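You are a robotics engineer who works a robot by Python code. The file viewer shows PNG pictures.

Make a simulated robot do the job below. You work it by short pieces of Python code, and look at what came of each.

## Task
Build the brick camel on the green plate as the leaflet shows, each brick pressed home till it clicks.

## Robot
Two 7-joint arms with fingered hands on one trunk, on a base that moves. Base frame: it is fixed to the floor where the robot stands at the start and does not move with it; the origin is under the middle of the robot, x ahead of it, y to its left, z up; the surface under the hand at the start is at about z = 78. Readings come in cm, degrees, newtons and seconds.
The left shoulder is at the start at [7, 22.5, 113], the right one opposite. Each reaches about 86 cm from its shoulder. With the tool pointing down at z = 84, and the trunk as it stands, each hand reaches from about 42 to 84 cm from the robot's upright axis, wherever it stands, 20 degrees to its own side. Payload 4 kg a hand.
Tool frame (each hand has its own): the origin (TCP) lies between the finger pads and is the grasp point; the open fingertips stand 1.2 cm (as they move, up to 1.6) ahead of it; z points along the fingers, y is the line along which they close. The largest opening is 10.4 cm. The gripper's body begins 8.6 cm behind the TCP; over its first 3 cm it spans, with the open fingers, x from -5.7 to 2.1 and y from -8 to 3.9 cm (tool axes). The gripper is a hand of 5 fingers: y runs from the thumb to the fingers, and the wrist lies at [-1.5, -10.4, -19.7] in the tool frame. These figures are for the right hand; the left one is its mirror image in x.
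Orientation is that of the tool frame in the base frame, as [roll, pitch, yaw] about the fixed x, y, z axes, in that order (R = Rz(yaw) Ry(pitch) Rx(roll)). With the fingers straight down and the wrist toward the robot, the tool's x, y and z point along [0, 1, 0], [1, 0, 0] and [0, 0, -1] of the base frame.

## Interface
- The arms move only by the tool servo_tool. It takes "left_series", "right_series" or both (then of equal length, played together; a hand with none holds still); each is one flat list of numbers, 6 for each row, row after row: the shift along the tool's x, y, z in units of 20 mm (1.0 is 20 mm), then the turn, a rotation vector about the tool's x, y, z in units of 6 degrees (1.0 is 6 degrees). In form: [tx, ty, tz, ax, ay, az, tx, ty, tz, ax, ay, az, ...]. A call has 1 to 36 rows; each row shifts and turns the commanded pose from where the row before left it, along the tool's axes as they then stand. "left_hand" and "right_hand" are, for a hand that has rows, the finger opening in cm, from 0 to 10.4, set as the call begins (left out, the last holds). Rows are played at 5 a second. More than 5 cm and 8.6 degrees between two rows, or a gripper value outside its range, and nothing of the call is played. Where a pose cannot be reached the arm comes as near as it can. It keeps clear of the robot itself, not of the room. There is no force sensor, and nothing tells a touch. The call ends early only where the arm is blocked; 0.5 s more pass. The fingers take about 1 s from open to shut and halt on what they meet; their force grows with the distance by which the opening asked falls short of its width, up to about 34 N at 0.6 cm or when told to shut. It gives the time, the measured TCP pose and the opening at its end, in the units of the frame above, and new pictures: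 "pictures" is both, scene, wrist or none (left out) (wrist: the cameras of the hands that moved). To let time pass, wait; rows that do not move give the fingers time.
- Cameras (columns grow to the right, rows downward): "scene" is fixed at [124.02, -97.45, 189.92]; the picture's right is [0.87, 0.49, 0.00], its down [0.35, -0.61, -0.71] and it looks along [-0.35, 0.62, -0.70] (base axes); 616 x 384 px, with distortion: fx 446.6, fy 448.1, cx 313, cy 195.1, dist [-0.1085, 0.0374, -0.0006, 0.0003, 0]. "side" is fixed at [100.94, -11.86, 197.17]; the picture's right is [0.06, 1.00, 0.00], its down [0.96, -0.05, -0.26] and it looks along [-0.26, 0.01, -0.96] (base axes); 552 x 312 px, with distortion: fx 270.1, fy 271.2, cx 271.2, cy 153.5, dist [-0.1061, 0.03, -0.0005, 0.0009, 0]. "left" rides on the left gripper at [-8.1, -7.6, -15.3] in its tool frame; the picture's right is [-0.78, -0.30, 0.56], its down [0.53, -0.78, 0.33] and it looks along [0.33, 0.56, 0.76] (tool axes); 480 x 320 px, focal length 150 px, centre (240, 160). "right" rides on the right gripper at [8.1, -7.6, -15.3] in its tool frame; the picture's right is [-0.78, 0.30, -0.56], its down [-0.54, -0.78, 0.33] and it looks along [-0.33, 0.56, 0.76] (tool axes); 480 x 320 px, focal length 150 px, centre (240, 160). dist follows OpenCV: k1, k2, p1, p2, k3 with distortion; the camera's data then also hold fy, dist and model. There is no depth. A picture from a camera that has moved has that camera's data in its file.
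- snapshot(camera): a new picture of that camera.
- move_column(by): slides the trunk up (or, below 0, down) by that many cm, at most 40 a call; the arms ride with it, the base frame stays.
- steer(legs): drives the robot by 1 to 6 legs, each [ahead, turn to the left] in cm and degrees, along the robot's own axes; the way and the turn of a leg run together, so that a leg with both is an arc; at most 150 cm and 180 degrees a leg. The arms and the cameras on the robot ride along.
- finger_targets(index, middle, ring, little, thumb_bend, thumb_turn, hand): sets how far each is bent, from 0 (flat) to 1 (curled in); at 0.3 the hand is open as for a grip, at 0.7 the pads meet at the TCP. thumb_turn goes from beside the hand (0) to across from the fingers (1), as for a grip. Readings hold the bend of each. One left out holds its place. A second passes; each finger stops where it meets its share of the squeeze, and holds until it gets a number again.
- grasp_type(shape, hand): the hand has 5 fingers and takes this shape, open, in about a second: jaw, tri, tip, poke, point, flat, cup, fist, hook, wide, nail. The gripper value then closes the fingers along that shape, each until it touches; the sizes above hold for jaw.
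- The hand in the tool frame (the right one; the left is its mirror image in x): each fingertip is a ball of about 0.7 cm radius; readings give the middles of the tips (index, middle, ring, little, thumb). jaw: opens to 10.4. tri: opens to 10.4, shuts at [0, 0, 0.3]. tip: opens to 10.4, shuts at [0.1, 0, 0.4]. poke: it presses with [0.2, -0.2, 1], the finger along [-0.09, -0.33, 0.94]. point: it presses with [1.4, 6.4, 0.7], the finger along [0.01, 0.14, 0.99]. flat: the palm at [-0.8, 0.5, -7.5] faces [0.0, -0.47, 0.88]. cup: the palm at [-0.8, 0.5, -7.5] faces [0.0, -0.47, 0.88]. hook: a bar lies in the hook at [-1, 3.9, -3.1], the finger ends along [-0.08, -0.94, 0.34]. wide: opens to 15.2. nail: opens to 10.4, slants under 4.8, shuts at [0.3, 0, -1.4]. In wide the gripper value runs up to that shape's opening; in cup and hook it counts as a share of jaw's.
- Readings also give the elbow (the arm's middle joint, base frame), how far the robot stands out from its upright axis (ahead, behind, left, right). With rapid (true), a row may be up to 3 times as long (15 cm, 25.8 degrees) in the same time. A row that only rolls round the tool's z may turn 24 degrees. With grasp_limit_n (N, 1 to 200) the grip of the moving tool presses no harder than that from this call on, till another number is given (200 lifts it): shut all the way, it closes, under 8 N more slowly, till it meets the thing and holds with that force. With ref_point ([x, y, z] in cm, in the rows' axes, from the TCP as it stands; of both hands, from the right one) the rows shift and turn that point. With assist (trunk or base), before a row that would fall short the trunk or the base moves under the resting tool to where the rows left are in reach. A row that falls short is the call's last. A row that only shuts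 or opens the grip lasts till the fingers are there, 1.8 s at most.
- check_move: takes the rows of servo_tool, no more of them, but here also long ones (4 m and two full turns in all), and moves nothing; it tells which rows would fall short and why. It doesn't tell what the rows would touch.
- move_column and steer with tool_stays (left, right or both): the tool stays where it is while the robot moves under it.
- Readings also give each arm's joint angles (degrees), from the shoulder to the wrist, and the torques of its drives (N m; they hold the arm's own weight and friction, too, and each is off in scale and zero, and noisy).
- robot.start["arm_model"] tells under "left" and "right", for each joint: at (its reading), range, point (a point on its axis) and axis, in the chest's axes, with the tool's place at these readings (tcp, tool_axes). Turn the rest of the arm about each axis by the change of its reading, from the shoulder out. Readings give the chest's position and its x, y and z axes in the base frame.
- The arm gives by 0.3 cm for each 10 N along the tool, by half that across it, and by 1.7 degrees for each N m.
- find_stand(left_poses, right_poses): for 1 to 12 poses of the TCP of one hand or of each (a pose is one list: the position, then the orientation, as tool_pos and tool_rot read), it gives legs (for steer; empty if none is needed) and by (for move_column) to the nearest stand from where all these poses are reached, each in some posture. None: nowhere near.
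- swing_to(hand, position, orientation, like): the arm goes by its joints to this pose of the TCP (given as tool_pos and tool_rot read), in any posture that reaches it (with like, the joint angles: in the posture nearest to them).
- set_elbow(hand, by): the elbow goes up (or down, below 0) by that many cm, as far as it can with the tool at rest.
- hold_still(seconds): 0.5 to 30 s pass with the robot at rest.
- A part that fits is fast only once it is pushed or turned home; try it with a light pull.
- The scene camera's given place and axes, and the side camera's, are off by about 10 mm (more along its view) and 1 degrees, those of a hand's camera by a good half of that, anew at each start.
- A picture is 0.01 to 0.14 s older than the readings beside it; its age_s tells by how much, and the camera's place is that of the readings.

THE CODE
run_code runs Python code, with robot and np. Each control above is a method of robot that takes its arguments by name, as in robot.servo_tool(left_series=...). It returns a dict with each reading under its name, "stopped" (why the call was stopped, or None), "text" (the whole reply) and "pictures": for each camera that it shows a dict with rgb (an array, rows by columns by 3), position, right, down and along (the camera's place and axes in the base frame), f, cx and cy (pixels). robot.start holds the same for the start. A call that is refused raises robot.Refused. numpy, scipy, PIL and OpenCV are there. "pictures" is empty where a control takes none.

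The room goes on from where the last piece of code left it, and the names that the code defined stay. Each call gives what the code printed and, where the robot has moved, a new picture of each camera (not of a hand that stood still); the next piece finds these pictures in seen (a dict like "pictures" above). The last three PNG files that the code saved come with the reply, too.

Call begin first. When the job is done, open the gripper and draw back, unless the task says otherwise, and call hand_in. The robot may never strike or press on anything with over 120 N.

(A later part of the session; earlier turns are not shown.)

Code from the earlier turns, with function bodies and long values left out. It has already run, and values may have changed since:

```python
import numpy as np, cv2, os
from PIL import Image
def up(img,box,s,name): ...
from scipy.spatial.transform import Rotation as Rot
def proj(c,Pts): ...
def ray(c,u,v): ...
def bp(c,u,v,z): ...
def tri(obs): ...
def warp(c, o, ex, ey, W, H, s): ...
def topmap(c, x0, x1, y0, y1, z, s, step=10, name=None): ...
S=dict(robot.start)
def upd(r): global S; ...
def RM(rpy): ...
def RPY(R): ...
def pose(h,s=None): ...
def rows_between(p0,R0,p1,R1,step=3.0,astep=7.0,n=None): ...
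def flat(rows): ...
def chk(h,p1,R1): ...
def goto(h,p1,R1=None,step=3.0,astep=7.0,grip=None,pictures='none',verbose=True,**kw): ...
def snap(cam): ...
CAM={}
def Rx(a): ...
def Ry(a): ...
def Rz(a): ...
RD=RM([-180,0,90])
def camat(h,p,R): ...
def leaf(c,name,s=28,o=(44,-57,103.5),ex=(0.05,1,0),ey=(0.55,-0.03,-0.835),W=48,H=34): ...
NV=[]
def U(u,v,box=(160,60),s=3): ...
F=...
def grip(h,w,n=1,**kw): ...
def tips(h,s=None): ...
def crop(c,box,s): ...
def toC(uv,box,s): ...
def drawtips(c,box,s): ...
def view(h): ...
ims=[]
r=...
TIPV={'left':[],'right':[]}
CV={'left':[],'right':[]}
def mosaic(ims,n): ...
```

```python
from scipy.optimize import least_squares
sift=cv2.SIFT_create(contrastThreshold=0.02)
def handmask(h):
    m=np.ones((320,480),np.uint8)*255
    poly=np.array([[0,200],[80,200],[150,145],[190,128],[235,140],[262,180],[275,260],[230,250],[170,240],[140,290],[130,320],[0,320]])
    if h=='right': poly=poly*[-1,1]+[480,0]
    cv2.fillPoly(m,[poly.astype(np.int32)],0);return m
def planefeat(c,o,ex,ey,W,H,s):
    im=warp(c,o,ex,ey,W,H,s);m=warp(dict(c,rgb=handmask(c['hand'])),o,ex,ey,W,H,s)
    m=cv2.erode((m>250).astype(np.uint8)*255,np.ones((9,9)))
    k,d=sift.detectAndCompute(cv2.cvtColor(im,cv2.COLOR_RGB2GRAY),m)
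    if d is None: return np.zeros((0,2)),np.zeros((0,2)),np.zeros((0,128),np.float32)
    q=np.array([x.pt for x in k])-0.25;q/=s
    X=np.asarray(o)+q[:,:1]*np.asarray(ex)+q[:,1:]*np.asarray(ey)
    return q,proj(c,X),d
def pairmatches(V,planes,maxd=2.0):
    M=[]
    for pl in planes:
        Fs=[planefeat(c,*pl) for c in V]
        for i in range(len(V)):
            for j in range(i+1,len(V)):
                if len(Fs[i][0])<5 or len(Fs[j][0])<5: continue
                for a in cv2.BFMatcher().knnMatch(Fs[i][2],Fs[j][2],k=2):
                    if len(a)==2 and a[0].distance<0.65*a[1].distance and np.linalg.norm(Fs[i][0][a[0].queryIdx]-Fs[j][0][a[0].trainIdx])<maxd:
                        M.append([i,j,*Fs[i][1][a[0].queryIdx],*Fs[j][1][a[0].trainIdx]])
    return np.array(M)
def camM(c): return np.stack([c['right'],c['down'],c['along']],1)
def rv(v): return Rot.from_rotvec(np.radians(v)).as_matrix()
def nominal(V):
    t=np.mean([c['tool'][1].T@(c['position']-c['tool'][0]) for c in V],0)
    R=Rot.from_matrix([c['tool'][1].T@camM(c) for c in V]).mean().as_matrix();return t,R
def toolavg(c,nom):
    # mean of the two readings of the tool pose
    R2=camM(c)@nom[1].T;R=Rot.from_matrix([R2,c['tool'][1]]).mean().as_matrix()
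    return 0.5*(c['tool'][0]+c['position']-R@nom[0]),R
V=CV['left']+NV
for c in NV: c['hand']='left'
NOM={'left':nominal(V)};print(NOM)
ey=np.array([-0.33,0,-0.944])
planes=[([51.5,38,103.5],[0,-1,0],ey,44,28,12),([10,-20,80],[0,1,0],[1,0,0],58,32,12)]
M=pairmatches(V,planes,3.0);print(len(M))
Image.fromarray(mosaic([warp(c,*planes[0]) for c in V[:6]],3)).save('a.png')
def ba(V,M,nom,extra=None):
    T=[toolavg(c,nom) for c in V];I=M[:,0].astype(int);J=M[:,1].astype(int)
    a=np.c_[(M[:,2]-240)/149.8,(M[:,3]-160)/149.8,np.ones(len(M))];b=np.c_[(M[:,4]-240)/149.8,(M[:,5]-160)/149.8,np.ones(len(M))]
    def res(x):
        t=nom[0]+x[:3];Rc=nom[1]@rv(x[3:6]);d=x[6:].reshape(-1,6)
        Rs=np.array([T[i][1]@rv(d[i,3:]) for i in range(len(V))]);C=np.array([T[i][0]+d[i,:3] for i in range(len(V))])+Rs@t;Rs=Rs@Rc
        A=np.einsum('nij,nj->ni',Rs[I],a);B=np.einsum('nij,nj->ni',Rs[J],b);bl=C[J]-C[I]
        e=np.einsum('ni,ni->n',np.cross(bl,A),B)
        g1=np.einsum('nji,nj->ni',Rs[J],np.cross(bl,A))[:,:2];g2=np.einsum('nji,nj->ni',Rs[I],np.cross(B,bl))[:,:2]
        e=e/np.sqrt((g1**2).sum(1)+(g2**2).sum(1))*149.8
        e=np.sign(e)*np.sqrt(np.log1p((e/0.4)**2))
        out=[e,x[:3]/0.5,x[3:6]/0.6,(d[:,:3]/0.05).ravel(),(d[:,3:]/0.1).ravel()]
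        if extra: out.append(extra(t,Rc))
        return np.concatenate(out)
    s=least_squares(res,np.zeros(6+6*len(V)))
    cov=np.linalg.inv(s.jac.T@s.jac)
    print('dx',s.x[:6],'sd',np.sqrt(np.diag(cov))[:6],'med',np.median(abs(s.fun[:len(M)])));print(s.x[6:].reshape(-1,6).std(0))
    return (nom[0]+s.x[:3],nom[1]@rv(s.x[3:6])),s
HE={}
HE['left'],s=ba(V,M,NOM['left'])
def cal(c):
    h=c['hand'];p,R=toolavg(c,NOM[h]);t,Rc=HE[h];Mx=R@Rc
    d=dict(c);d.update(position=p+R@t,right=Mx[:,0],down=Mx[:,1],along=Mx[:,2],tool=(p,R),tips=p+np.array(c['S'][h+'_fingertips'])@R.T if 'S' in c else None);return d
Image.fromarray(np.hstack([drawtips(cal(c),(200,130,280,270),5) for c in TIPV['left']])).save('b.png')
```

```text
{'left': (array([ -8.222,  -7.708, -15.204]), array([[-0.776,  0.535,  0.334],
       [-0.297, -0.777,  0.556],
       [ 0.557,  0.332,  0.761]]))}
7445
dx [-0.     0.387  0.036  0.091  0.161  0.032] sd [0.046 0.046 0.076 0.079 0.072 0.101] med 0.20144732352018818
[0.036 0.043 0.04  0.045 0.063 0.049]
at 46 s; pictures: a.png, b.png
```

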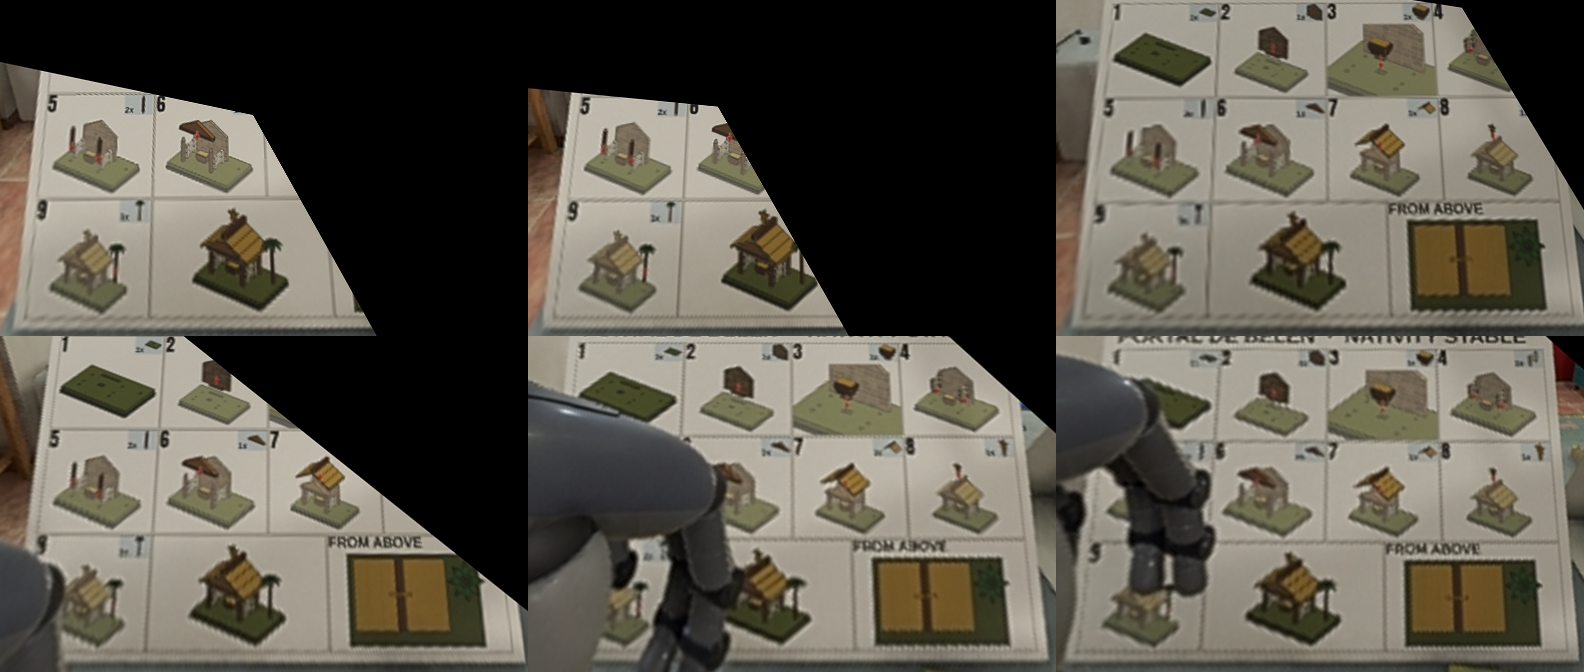

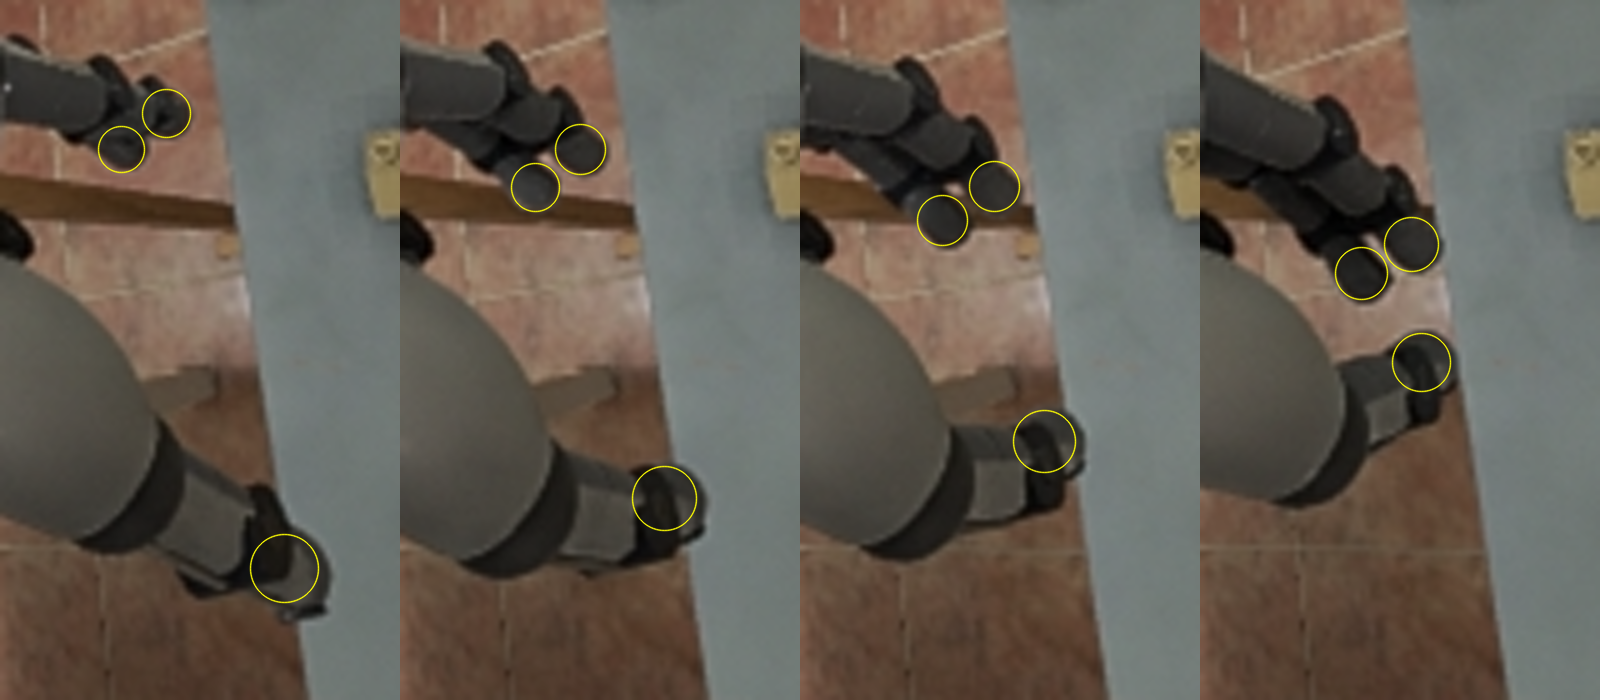

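```python
from scipy.ndimage import map_coordinates, gaussian_filter
NVc=[cal(c) for c in NV]
for k,v in F.items():
    obs=[(c,)+U(*q) for c,q in zip(NVc,v)]
    X=tri(obs);print(k,X,np.round([np.linalg.norm(proj(c,X)[0]-[u,w]) for c,u,w in obs],1))
PITCH=1.6;BH=1.92;SH=0.36;SR=0.48;GAP=0.02
def model(nx,ny,h=None,slope=False,lip=0.36):
    # origin: middle of the bottom; slope falls toward +x
    h=h or BH;a=nx*PITCH/2-GAP;b=ny*PITCH/2-GAP
    prof=[(-a,0),(a,0),(a,lip),(0,h),(-a,h)] if slope else [(-a,0),(a,0),(a,h),(-a,h)]
    n=len(prof);Vt=np.array([(x,-b,z) for x,z in prof]+[(x,b,z) for x,z in prof])
    faces=[list(range(n)),list(range(2*n-1,n-1,-1))]+[[i,i+n,(i+1)%n+n,(i+1)%n] for i in range(n)]
    cen=Vt.mean(0);N=[]
    for f in faces:
        nn=np.cross(Vt[f[1]]-Vt[f[0]],Vt[f[2]]-Vt[f[1]]);nn/=np.linalg.norm(nn)
        if nn@(Vt[f[0]]-cen)<0: nn=-nn
        N.append(nn)
    E={}
    for i,f in enumerate(faces):
        for k in range(len(f)): E.setdefault(tuple(sorted((f[k],f[(k+1)%len(f)]))),[]).append(i)
    st=[((i-(nx-1)/2)*PITCH,(j-(ny-1)/2)*PITCH,h) for i in range(1 if slope else nx) for j in range(ny)]
    return dict(V=Vt,F=faces,N=np.array(N),E=E,studs=np.array(st),h=h,nx=nx,ny=ny,slope=slope)
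def visedges(m,p,R,c):
    cp=R.T@(c['position']-p);vis=[m['N'][i]@(cp-m['V'][f[0]])>0 for i,f in enumerate(m['F'])]
    return [(e,int(vis[fs[0]])+int(vis[fs[1]])) for e,fs in m['E'].items() if vis[fs[0]] or vis[fs[1]]]
def drawm(im,c,box,s,m,p,R,col=(255,0,255),studs=True):
    def pl(X,closed=False):
        q=toC(proj(c,p+X@R.T),box,s)
        if np.abs(q).max()<1e4: cv2.polylines(im,[np.round(q*16).astype(np.int32)],closed,col,1,cv2.LINE_AA,4)
    for e,k in visedges(m,p,R,c): pl(m['V'][list(e)])
    if studs:
        t=np.linspace(0,2*np.pi,20,endpoint=False)
        for st in m['studs']: pl(st+np.c_[SR*np.cos(t),SR*np.sin(t),0*t+SH],True)
def boxat(c,X,hw,hh=None):
    hh=hh or hw;u,v=proj(c,X)[0];H,W=c['rgb'].shape[:2]
    x0=int(np.clip(u-hw,0,W-2*hw));y0=int(np.clip(v-hh,0,H-2*hh));return (x0,y0,x0+2*hw,y0+2*hh)
def show(c,items,X=None,hw=25,s=8,hh=None,studs=True):
    if X is None: X=items[0][1]+items[0][2]@[0,0,1]
    box=boxat(c,X,hw,hh);im=crop(c,box,s)
    for m,p,R in items: drawm(im,c,box,s,m,p,R,studs=studs)
    return im
def edgeobs(m,p,R,c,rng=2.5,mask=None,inner=True):
    img=c['rgb'].astype(float);out=[]
    ts=np.arange(-rng-1,rng+1.01,0.25)
    # studs hide parts of the far top edges
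    sc=np.vstack([m['studs']+[0,0,SH],m['studs']+[0,0,SH/2]]);scw=p+sc@R.T;cp=c['position']
    for e,k in visedges(m,p,R,c):
        if k==2 and not inner: continue
        A,B=m['V'][list(e)];qa,qb=proj(c,p+np.array([A,B])@R.T);L=np.linalg.norm(qb-qa)
        if L<4 or L>400: continue
        d=(qb-qa)/L;nrm=np.array([-d[1],d[0]]);n=max(1,int((L-3)/1.5))
        for t in (1.5+(np.arange(n)+0.5)/n*(L-3))/L:
            X=A+t*(B-A);Xw=p+R@X;q=proj(c,Xw)[0]
            if not(4<q[0]<475 and 4<q[1]<315): continue
            dv=(Xw-cp)/np.linalg.norm(Xw-cp);w=scw-cp;al=w@dv
            if np.any((np.linalg.norm(w-al[:,None]*dv,axis=1)<SR+0.08)&(al<np.linalg.norm(Xw-cp))): continue
            if mask is not None and not mask(c,Xw,q): continue
            pr=0
            for o in (-0.7,0,0.7):
                Q=q+o*d+ts[:,None]*nrm
                pr=pr+np.stack([map_coordinates(img[...,ch],[Q[:,1],Q[:,0]],order=1) for ch in range(3)],1)/3
            pr=np.c_[pr.mean(1),(pr[:,0]-pr[:,2])*1.0,(pr[:,1]-0.5*(pr[:,0]+pr[:,2]))*1.0]
            g=np.linalg.norm(pr[6:]-pr[:-6],axis=1);tt=ts[3:-3]
            i=np.argmax(g*np.exp(-0.5*(tt/(1.2*rng))**2))
            if i<2 or i>len(g)-3 or g[i]<8: continue
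            lo,hi=max(0,i-4),min(len(g),i+5);ww=np.clip(g[lo:hi]-0.6*g[i],0,None);off=(ww*tt[lo:hi]).sum()/ww.sum()
            out.append((X,q+off*nrm,nrm,min(1,g[i]/30)))
    return out
def fit(m,p,R,V,dof=(1,1,0,0,0,1),rngs=(4,2.5,1.5,1.5),mask=None,prior=(1,1,1,20,20,20),verbose=True,inner=True):
    p=np.array(p,float);idx=np.nonzero(dof)[0];p0,R0=p.copy(),R.copy();x=np.zeros(len(idx));piv=np.array([0,0,m['h']/2])
    def ps(x):
        d=np.zeros(6);d[idx]=x;Rn=rv(d[3:])@R0;return p0+d[:3]+R0@piv-Rn@piv,Rn
    for rng in rngs:
        O=[edgeobs(m,*ps(x),c,rng,mask,inner) for c in V]
        O=[(c,)+tuple(np.array(z) for z in zip(*o)) for c,o in zip(V,O) if o]
        def res(x):
            pp,RR=ps(x)
            r=np.concatenate([((proj(c,pp+X@RR.T)-q)*n).sum(1)*w for c,X,q,n,w in O])
            sg=0.25*rng
            return np.r_[np.sign(r)*np.sqrt(np.log1p((r/sg)**2)),x/np.array(prior)[idx]]
        s=least_squares(res,x);x=s.x
    pp,RR=ps(x)
    r=np.concatenate([((proj(c,pp+X@RR.T)-q)*n).sum(1) for c,X,q,n,w in O])
    if verbose: print('fit',pp,RPY(RR).round(1),'n',len(r),'med',np.median(abs(r)).round(2),'sd',np.sqrt(np.diag(np.linalg.inv(s.jac.T@s.jac))).round(3))
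    return pp,RR
M22=model(2,2);MSL=model(2,2,slope=True)
Vc=[cal(c) for c in V]
def nohand(c,Xw,q): return HM[c['hand']][int(q[1]),int(q[0])]>0
HM={h:handmask(h) for h in ['left','right']}
blue=fit(M22,[20.4,28.5,77.6],Rz(53),Vc,dof=(1,1,1,0,0,1),mask=nohand)
slope3=fit(MSL,[32,29.7,77.6],Rz(172.6),Vc,dof=(1,1,1,0,0,1),mask=nohand)
Image.fromarray(mosaic([show(Vc[i],[(M22,*blue)]) for i in (0,5,6,8)]+[show(Vc[i],[(MSL,*slope3)]) for i in (0,1,6,8)],4)).save('a.png')
```

```text
tablecorner [12.318 37.695 77.867] [0.4 1.  1. ]
roofnearL [16.027 24.541 78.705] [0.3 0.8 0.6]
rooffarL [36.001 24.865 78.665] [0.1 0.2 0.4]
ridge1 [26.84  24.765 85.925] [1.2 1.1 0.7]
hole [26.209 17.965 86.149] [0.6 0.6 0.2]
blueA [22.735 28.728 79.12 ] [0.3 0.4 0.7]
blueB [20.057 30.72  79.392] [0.4 0.4 0.4]
blueC [18.144 28.206 79.287] [0.4 0.6 0.7]
blueD [20.783 26.164 79.385] [0.2 0.7 0.5]
slopeNL [30.536 31.513 78.608] [0.7 0.7 1.4]
slopeNR [30.132 28.371 78.572] [0.4 0.2 0.3]
slopeFL [33.697 31.02  79.75 ] [0.5 0.2 0.4]
slopeFR [33.246 27.761 79.641] [0.4 0.6 1. ]
leafcorner [42.461 36.481 78.215] [0.2 0.2 0.4]
fit [20.438 28.538 77.904] [ 0.  0. 53.] n 419 med 0.26 sd [0.006 0.008 0.022 0.353]
fit [31.955 29.696 78.206] [  0.    0.  170.6] n 269 med 0.23 sd [0.011 0.012 0.039 0.465]
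at 46 s; pictures: a.png
```

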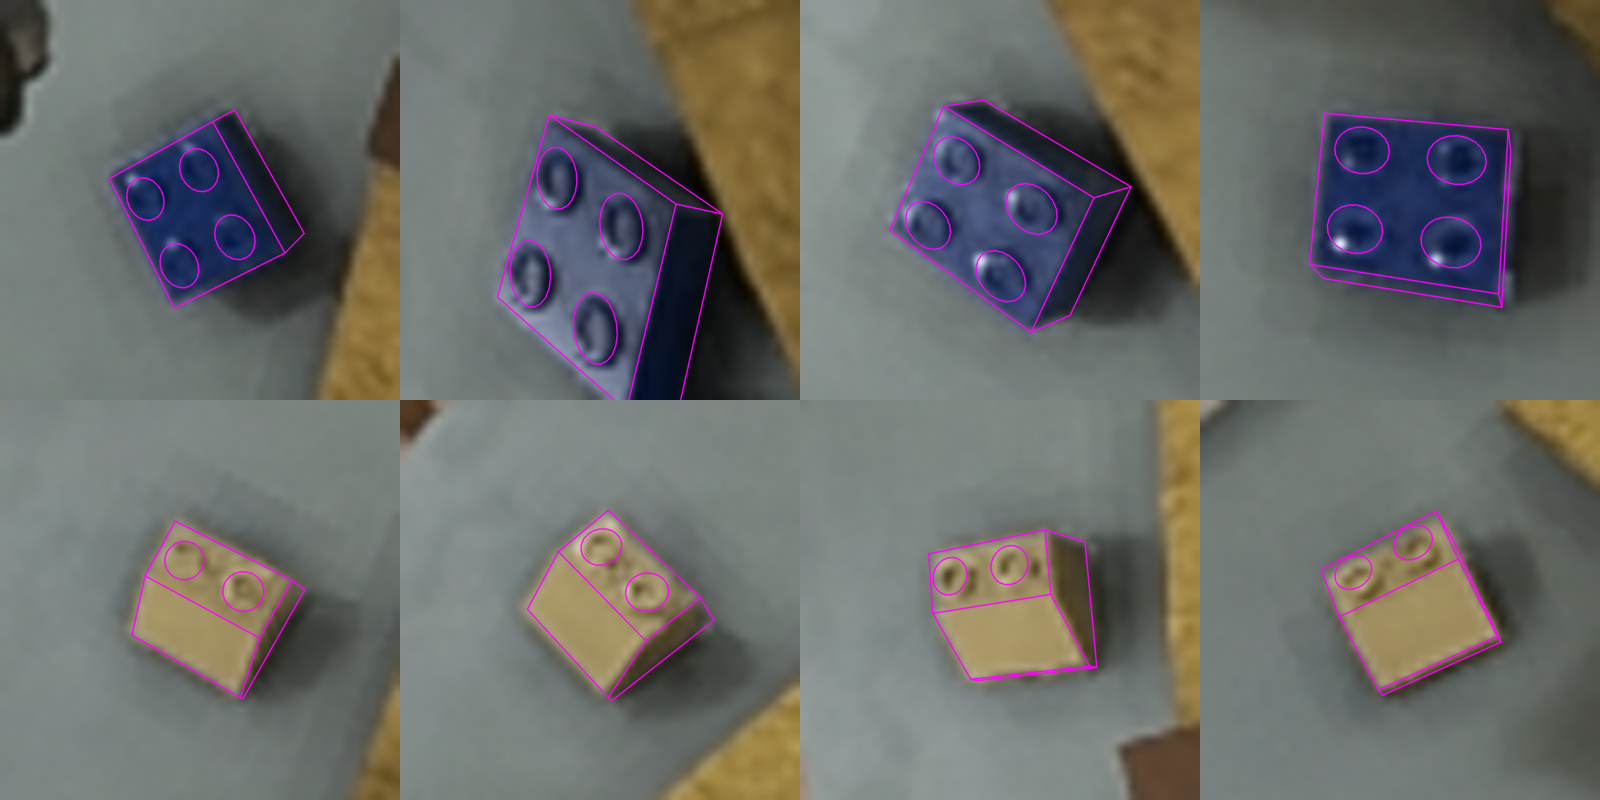

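```python
TZ=78.0
print('rack top',tri([(Vc[0],118,82),(Vc[1],660-480,38),(Vc[2],1073-960,92),(Vc[9],56,153)]))
print('nat top L',tri([(Vc[2],1190-960,10),(Vc[3],33,372-320),(Vc[4],566-480,470-320)]))
def Rg(yaw): return Rz(yaw)@RD
gp=slope3[0]+slope3[1]@[-0.28,0,0];gp[2]=TZ+0.85+0.37
print(gp)
p,R=pose('left');goto('left',[22,42,112],Rg(20))
print(S['left_elbow'])
print(chk('right',gp+[0,0,15],Rg(80.6))['text'])
print(robot.find_stand(right_poses=[list(gp)+list(RPY(Rg(80.6))),list(gp+[0,0,15])+list(RPY(Rg(80.6)))]))
```

```text
rack top [ 36.547  55.453 102.081]
nat top L [ 58.141  36.312 104.374]
[32.231 29.65  79.22 ]
left at [ 21.84  41.96 111.9 ] [179.8   0.1 110.1] err [-0.16 -0.04 -0.1 ] 0.25 w 3.09
[-14.14, 55.17, 123.43]
right hand would fall short: row 10, 11, 12 (row 10: joint 7 at its end (1 is at the shoulder); short by 1.3 cm and 2.0 degrees; no clear posture reaches the last pose from here; it does with the base 10.0 cm ahead and 0.0 to the left; it does with the tool turned by [17.0, -24.0, 0.0] degrees about the base axes; with assist the robot looks for a place from which the rows are in reach)
right fingertips at the last pose, as now bent (base frame): [[32.5, 35.4, 93.8], [34.2, 35.2, 93.7], [35.9, 34.9, 94.1], [37.3, 34.5, 96.1], [31.2, 23.7, 93.9]]
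{'stopped': None, 'text': 'legs: [[0.0, 26.6], [16.77, 0.0], [0.0, -26.6]]\nby: -10.0', 'legs': [[0.0, 26.6], [16.77, 0.0], [0.0, -26.6]], 'by': -10.0, 'pictures': {}}
at 48 s; pictures: scene, left, side
```

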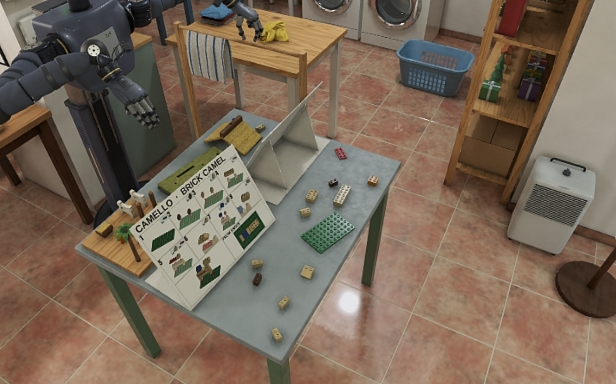

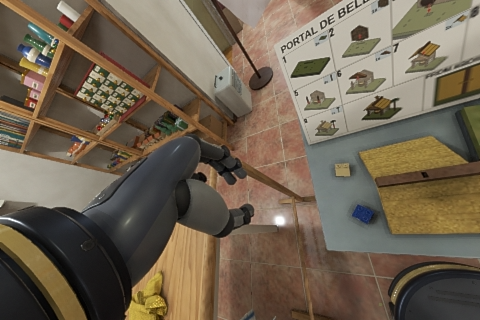

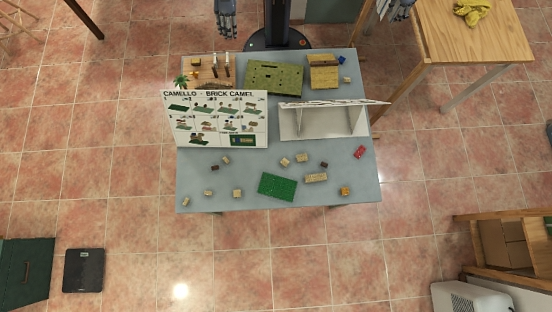

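```python
goto('right',[26,-26,120],RD)
j=S['right_joint angles'];print(j)
like=j[:4]+[j[4]+180,-j[5],j[6]+180]
try:
    r=upd(robot.swing_to(hand='right',position=[26,-26,120],orientation=[180,0,90],like=like));print(r['text'])
except robot.Refused as e: print('refused',e)
```

```text
right at [ 25.84 -26.03 119.89] [180.   -0.3  89.7] err [-0.16 -0.03 -0.11] 0.42 w 10.38
[103.8, 63.2, -74.4, 117.3, -101.6, 89.8, -126.9]
t: 54.3
left_tool_pos: [21.8, 42.09, 111.7]
left_tool_rot: [179.8, 0.0, 110.1]
left_gripper_width: 3.09
left_shape: tri
left_bend: [0.58, 0.58, 0.95, 0.96, 0.58, 1.0]
left_fingertips: [[-0.92, 2.24, 0.39], [0.9, 2.29, 0.32], [2.52, -0.62, -5.58], [3.64, -0.84, -6.24], [0.04, -2.4, 0.29]]
left_joint angles: [76.6, 88.4, -60.5, 122.4, 68.5, -81.5, 53.5]
left_joint torques: [5.76, 4.89, 4.53, -0.45, -0.73, 0.45, 0.09]
left_elbow: [-13.99, 55.43, 123.81]
right_tool_pos: [26.05, -25.93, 120.03]
right_tool_rot: [-179.7, -0.1, 90.0]
right_gripper_width: 10.38
right_shape: jaw
right_bend: [0.3, 0.3, 0.3, 0.3, 0.3, 0.97]
right_fingertips: [[0.56, 5.83, 0.29], [-1.1, 5.92, 0.34], [-2.78, 5.97, 0.01], [-4.31, 5.7, -1.89], [-0.02, -5.9, 0.2]]
right_joint angles: [101.9, 62.6, -72.5, 116.9, 77.8, -90.7, 52.5]
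right_joint torques: [15.36, -3.05, 8.29, -2.66, -0.49, 0.09, 0.27]
right_elbow: [-0.63, -50.77, 127.4]
trunk travel left (down, up): [-72.9, 21.1]
robot x, y, heading: [-24.25, 0.26, 0.1]
stands out: [57.8, 27.0, 62.2, 58.2]
chest position: [-24.15, 0.0, 123.44]
chest axes: [[1.0, 0.0, -0.0002], [0.0, 1.0, -0.0003], [0.0002, 0.0003, 1.0]]
at 54 s; pictures: scene, right, side
```

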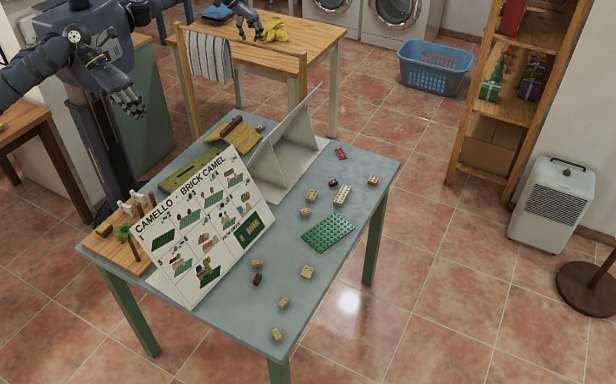

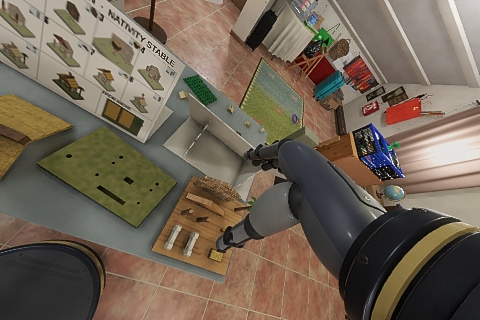

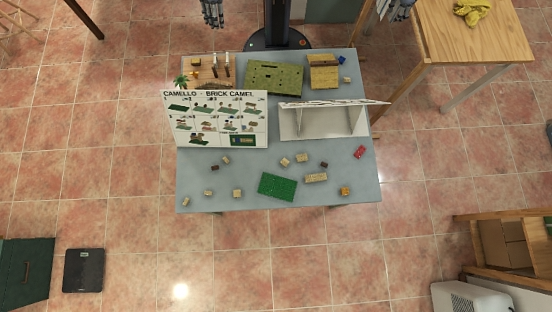

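```python
upd(robot.grasp_type(shape='tri',hand='right'))
grip('right',3.2,2)
goto('right',[26,-5,108],Rg(20))
for p,R in [([28,2,96],Rg(20)),([28,4,95],Rg(50)),([26,8,97],Rg(80)),([28,2,96],Rz(50)@Ry(20)@RD),([28,4,96],Rz(40)@Ry(-20)@RD),([28,4,96],Rz(30)@Rx(20)@RD),([28,-2,96],Rz(30)@Rx(-20)@RD),([26,2,96],Rz(-10)@Ry(-10)@RD)]:
    t=chk('right',p,R)['text']
    if not t.startswith('every'): print(t[:200]);continue
    goto('right',p,R);upd(robot.hold_still(seconds=0.5));c=view('right');CV['right'].append(c)
    print(S['right_elbow'])
for w in [10.4,7.5,5.0,1.6]:
    grip('right',w,3);TIPV['right'].append(view('right'))
V=CV['right'];NOM['right']=nominal(V);print(NOM['right'][0])
planes=[([58,38,104.4],[0,-1,0],[-0.51,0,-0.86],44,31,12),([10,-25,81],[0,1,0],[1,0,0],58,32,12)]
M=pairmatches(V,planes,3.0);print(len(M))
HE['right'],s=ba(V,M,NOM['right'])
Image.fromarray(mosaic([c['rgb'] for c in V],3)).save('a.png')
Image.fromarray(np.hstack([drawtips(cal(c),(200,130,280,270),5) for c in TIPV['right']])).save('b.png')
```

```text
right at [ 25.99  -5.19 107.9 ] [179.8   0.3 109.6] err [-0.01 -0.19 -0.1 ] 0.54 w 3.01
right at [27.93  2.22 96.04] [179.9  -0.1 110. ] err [-0.07  0.22  0.04] 0.14 w 3.01
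[13.46, -33.42, 116.73]
right at [28.02  4.06 95.  ] [180.    0.  140.2] err [0.02 0.06 0.  ] 0.2 w 3.01
[13.04, -34.57, 117.34]
right at [25.97  7.94 97.08] [179.9   0.  170.3] err [-0.03 -0.06  0.08] 0.32 w 3.01
[13.98, -31.61, 118.46]
right at [27.98  1.86 95.93] [-159.9   -0.2  139.7] err [-0.02 -0.14 -0.07] 0.37 w 3.01
[15.01, -29.32, 121.04]
right at [27.97  4.1  96.03] [160.   -0.2 130. ] err [-0.03  0.1   0.03] 0.2 w 3.02
[10.67, -38.29, 113.92]
right at [27.85  3.9  95.99] [179.7 -20.  119.9] err [-0.15 -0.1  -0.01] 0.35 w 3.02
[11.68, -37.15, 116.92]
right at [28.15 -1.94 96.16] [180.   20.  119.9] err [0.15 0.06 0.16] 0.1 w 3.02
[14.57, -32.93, 121.83]
right at [26.03  2.02 95.94] [170.    0.1  80.1] err [ 0.03  0.02 -0.06] 0.14 w 3.02
[14.71, -27.83, 116.39]
[  8.141  -7.546 -15.219]
7248
dx [ 0.388  0.226 -0.554  0.134 -0.055  0.175] sd [0.07  0.069 0.122 0.096 0.099 0.122] med 0.18888192378214375
[0.032 0.029 0.037 0.041 0.038 0.059]
at 87 s; pictures: scene, right, side, a.png, b.png
```

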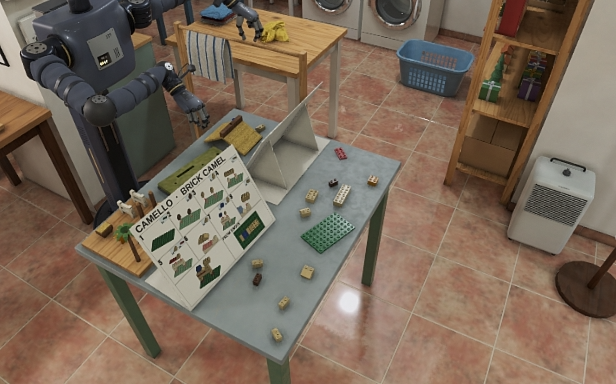

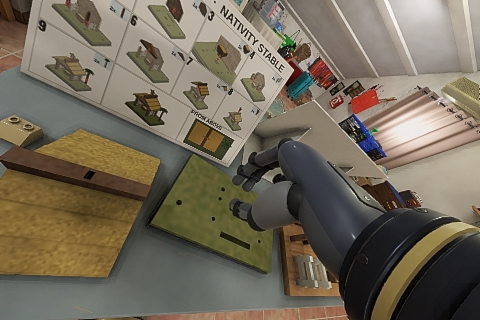

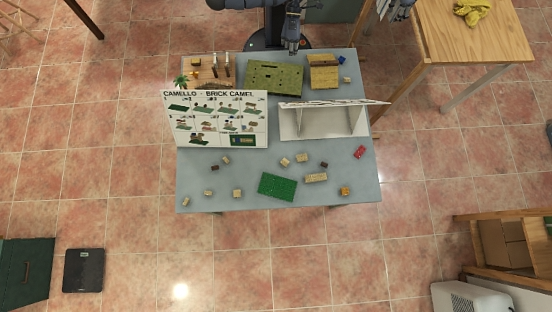

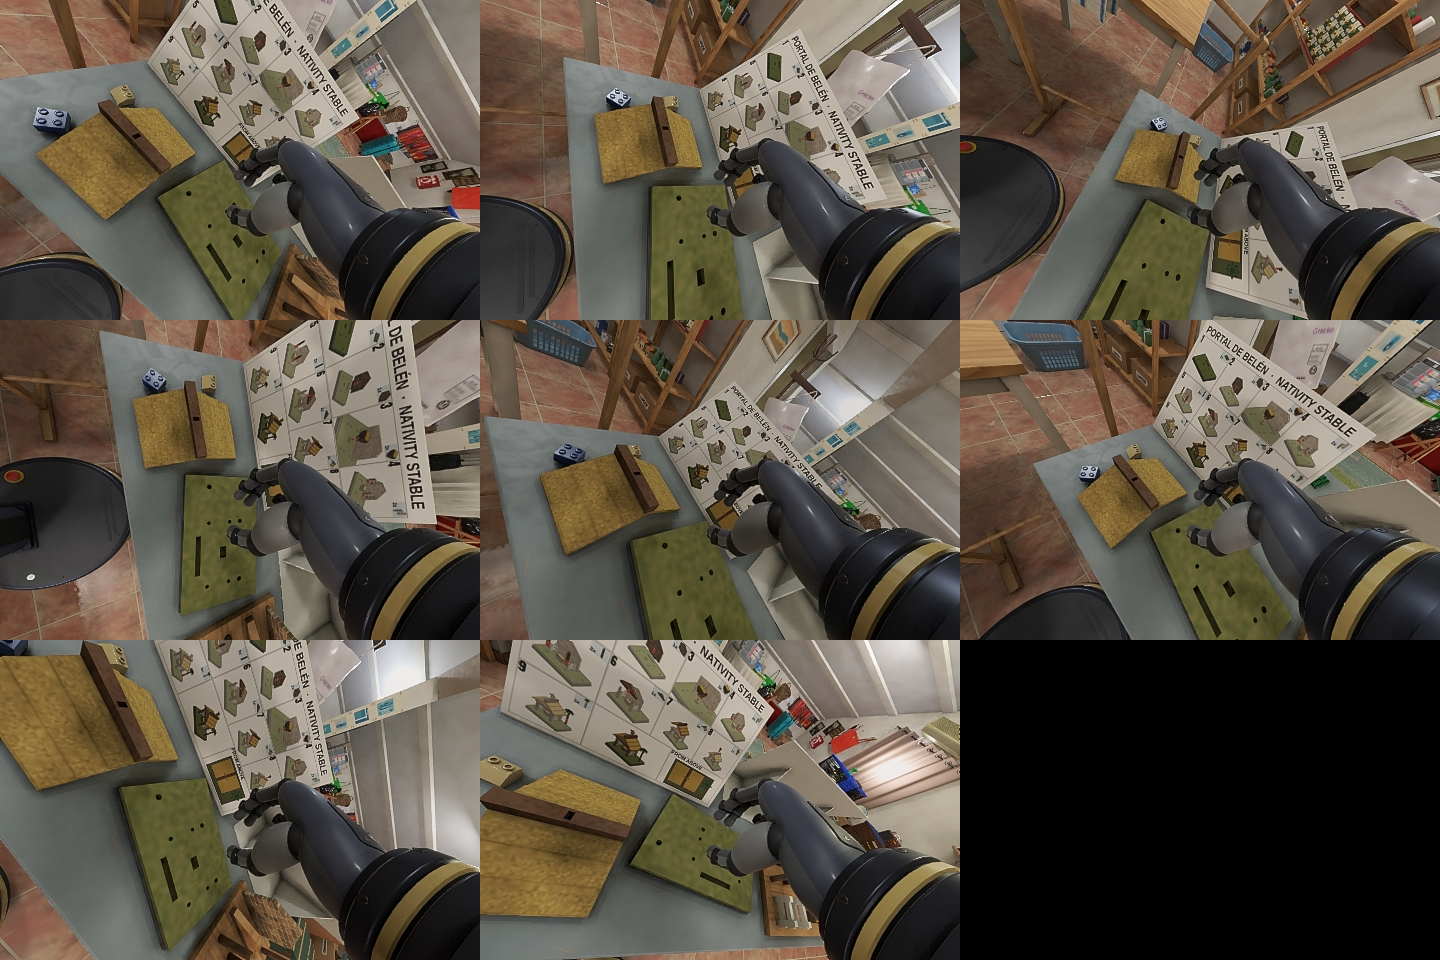

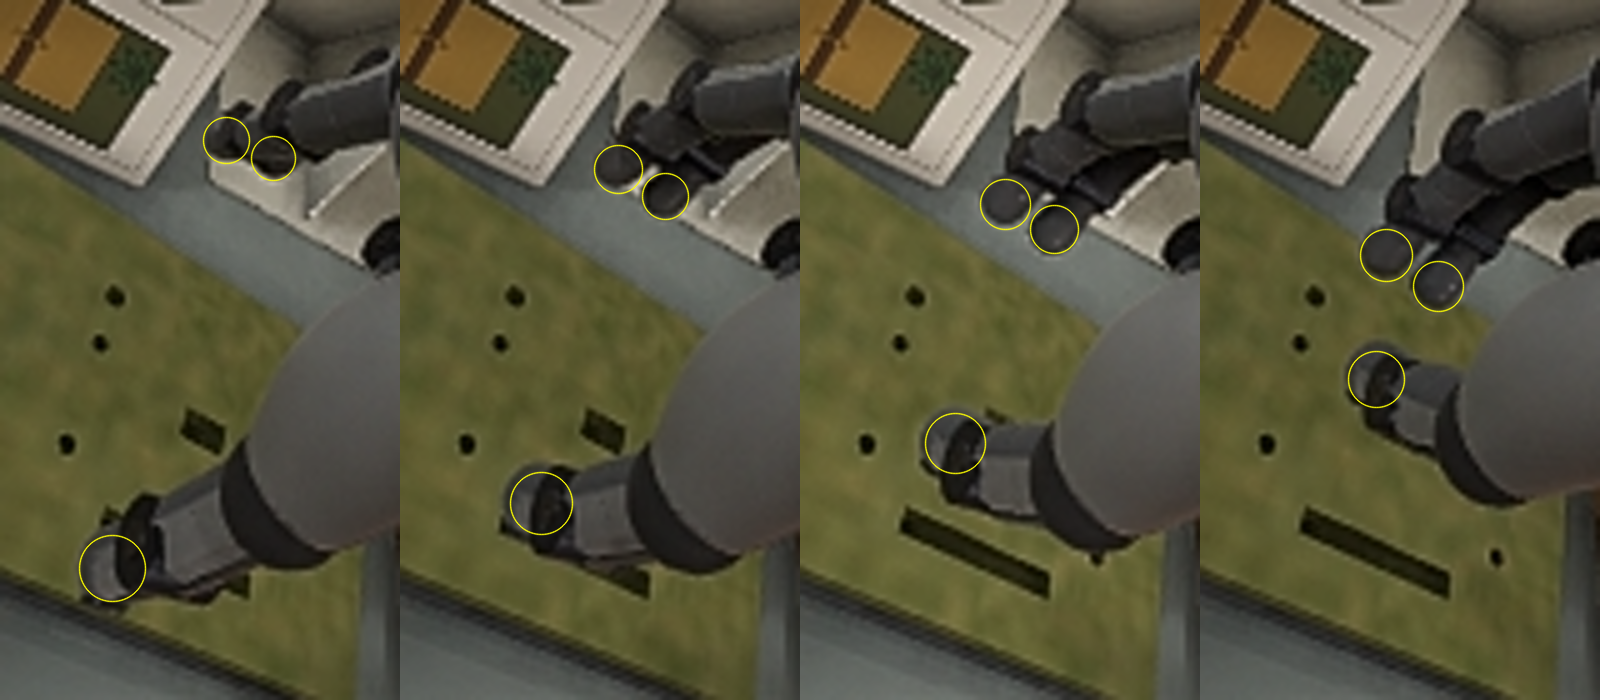

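```python
goto('right',[18,2,102],Rg(50))
goto('left',[18,44,116],Rg(20))
r=upd(robot.steer(legs=[[16,0]]));print(r['robot x, y, heading'],r['left_elbow'],r['left_tool_pos'],r['right_tool_pos'])
print(chk('right',gp+[0,0,13],Rg(80.6))['text'])
print(chk('right',gp,Rg(80.6))['text'])
```

```text
right at [ 18.09   2.06 102.03] [179.7   0.2 139.8] err [0.09 0.06 0.03] 0.41 w 1.55
left at [ 18.02  44.11 115.93] [179.8   0.1 110.1] err [ 0.02  0.11 -0.07] 0.25 w 3.09
[-8.27, 0.11, 0.1] [-1.97, 55.5, 124.45] [33.68, 43.98, 116.11] [33.7, 1.94, 102.2]
every row is in reach
right fingertips at the last pose, as now bent (base frame): [[32.0, 31.3, 91.7], [33.6, 31.0, 91.7], [34.9, 28.6, 97.6], [35.9, 28.3, 98.3], [32.2, 28.1, 91.8]]
right hand would fall short: row 8 (row 8: the arm would meet the robot's body; short by 0.7 cm and 1.0 degrees; the last pose is in reach with the trunk moved by -5.0 cm; with assist the robot looks for a place from which the rows are in reach)
right fingertips at the last pose, as now bent (base frame): [[31.9, 31.3, 78.7], [33.6, 31.1, 78.7], [34.8, 28.6, 84.6], [35.9, 28.3, 85.3], [32.2, 28.1, 78.8]]
at 92 s; pictures: scene, right, left, side
```

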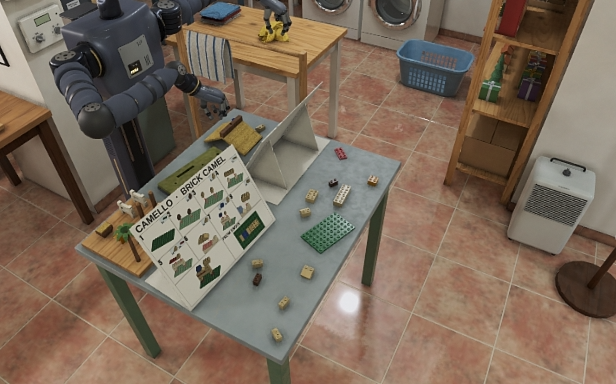

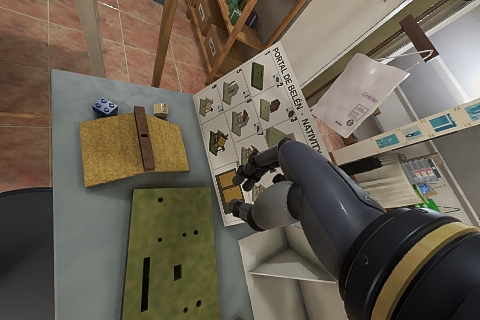

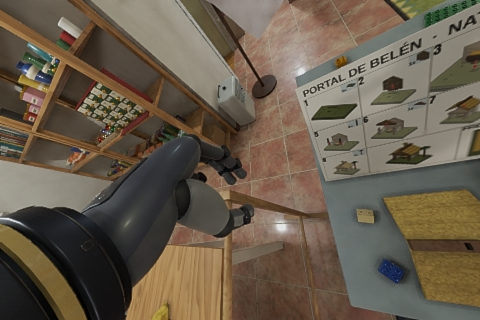

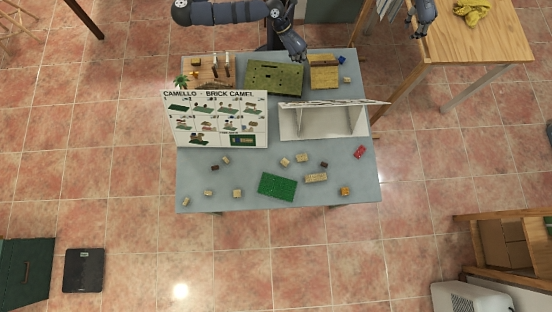

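```python
r=upd(robot.move_column(by=-6));print(r['left_elbow'],r['left_tool_pos'],r['right_tool_pos'])
goto('right',gp+[0,-8,15],Rg(80.6),grip=4.6)
goto('right',gp+[0,0,9],Rg(80.6),step=2)
def look(h,settle=True):
    if settle: upd(robot.hold_still(seconds=0.5))
    return cal(view(h))
cr=look('right');cl=look('left',False)
s1=fit(MSL,*slope3,[cr,cl],dof=(1,1,0,0,0,1))
s2=fit(MSL,[*slope3[0][:2],TZ],slope3[1],[cr],dof=(1,1,0,0,0,1))
Image.fromarray(np.hstack([show(cr,[(MSL,*s2)],hw=50,s=6),show(cl,[(MSL,*s1)],hw=50,s=6)])).save('a.png')
print(S['right_elbow'],S['right_fingertips'])
```

```text
[-1.81, 55.59, 118.55] [34.08, 44.08, 110.05] [34.05, 2.04, 96.12]
right at [32.23 21.55 94.3 ] [179.9  -0.3 170.7] err [-0.   -0.1   0.08] 0.33 w 4.46
right at [32.14 29.72 88.11] [-179.9    0.2  170.1] err [-0.09  0.07 -0.11] 0.55 w 4.46
fit [32.123 29.932 78.206] [   0.     0.  -179.9] n 69 med 0.54 sd [0.018 0.024 0.925]
fit [31.999 29.765 78.   ] [  0.    0.  169.6] n 60 med 0.28 sd [0.019 0.015 0.83 ]
[29.2, -11.49, 110.29] [[0.86, 3.01, 0.38], [-0.85, 2.94, 0.43], [-2.44, -0.68, -5.55], [-3.66, -0.77, -6.21], [0.04, -3.12, 0.36]]
at 97 s; pictures: scene, right, left, side, a.png
```

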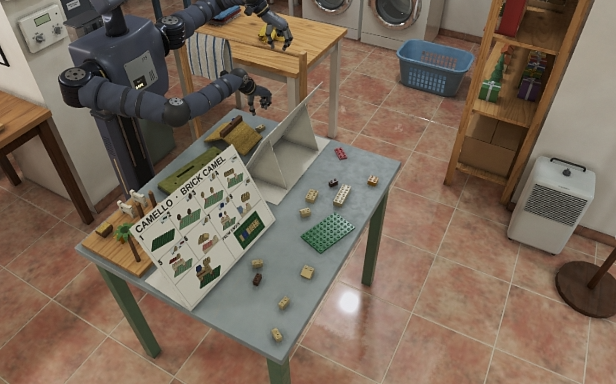

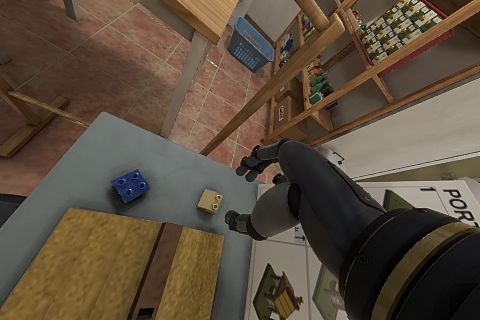

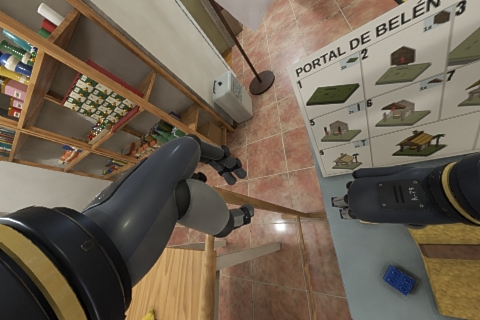

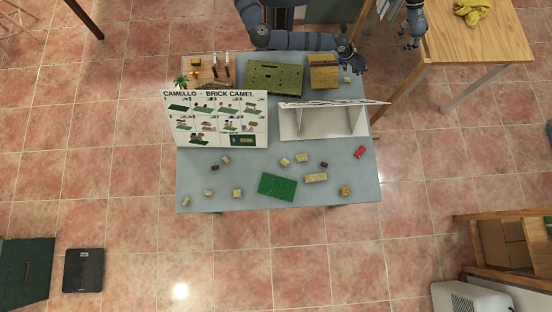

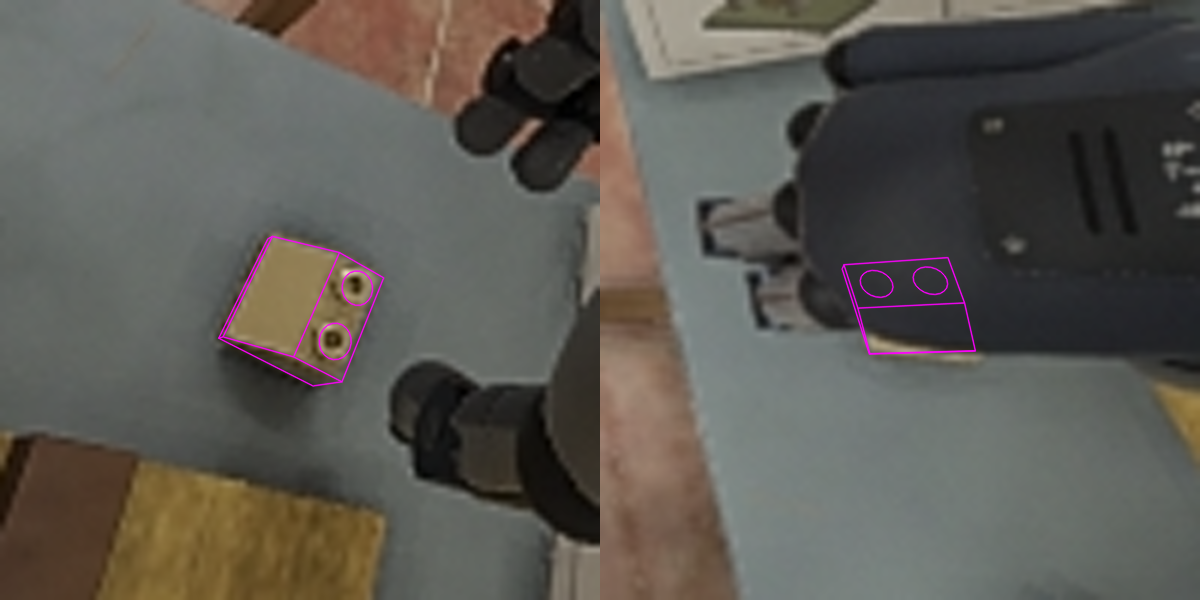

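```python
gp=s2[0]+s2[1]@[-0.28,0,0];gp[2]=TZ+0.87+0.38
goto('right',gp+[0,0,3],Rg(80.2),step=1.5)
c1=look('right')
print(chk('right',gp,Rg(80.2))['text'][:200])
goto('right',gp,Rg(80.2),step=0.7)
c2=look('right')
Image.fromarray(np.hstack([show(c1,[(MSL,*s2)],hw=60,s=6),show(c2,[(MSL,*s2)],hw=60,s=6)])).save('a.png')
print(S['right_elbow'],S['right_fingertips'],c2['tips'])
```

```text
right at [32.32 29.7  82.26] [180.    0.3 170.1] err [ 0.05 -0.01  0.01] 0.32 w 4.46
every row is in reach
right fingertips at the last pose, as now bent (base frame): [[31.9, 32.8, 78.9], [33.6, 32.5, 78.9], [34.7, 28.6, 84.8], [35.7, 28.3, 85.5], [31.8, 26.6, 79.0]]
right at [32.23 29.72 79.39] [-180.    -0.2  170.6] err [-0.04  0.01  0.14] 0.45 w 4.46
[26.74, -11.04, 103.26] [[0.86, 3.01, 0.38], [-0.85, 2.94, 0.43], [-2.44, -0.68, -5.55], [-3.66, -0.77, -6.21], [0.04, -3.12, 0.36]] [[31.907 32.816 78.992]
 [33.582 32.466 78.936]
 [34.578 28.632 84.911]
 [35.769 28.343 85.567]
 [31.709 26.635 79.011]]
at 101 s; pictures: scene, right, side, a.png
```

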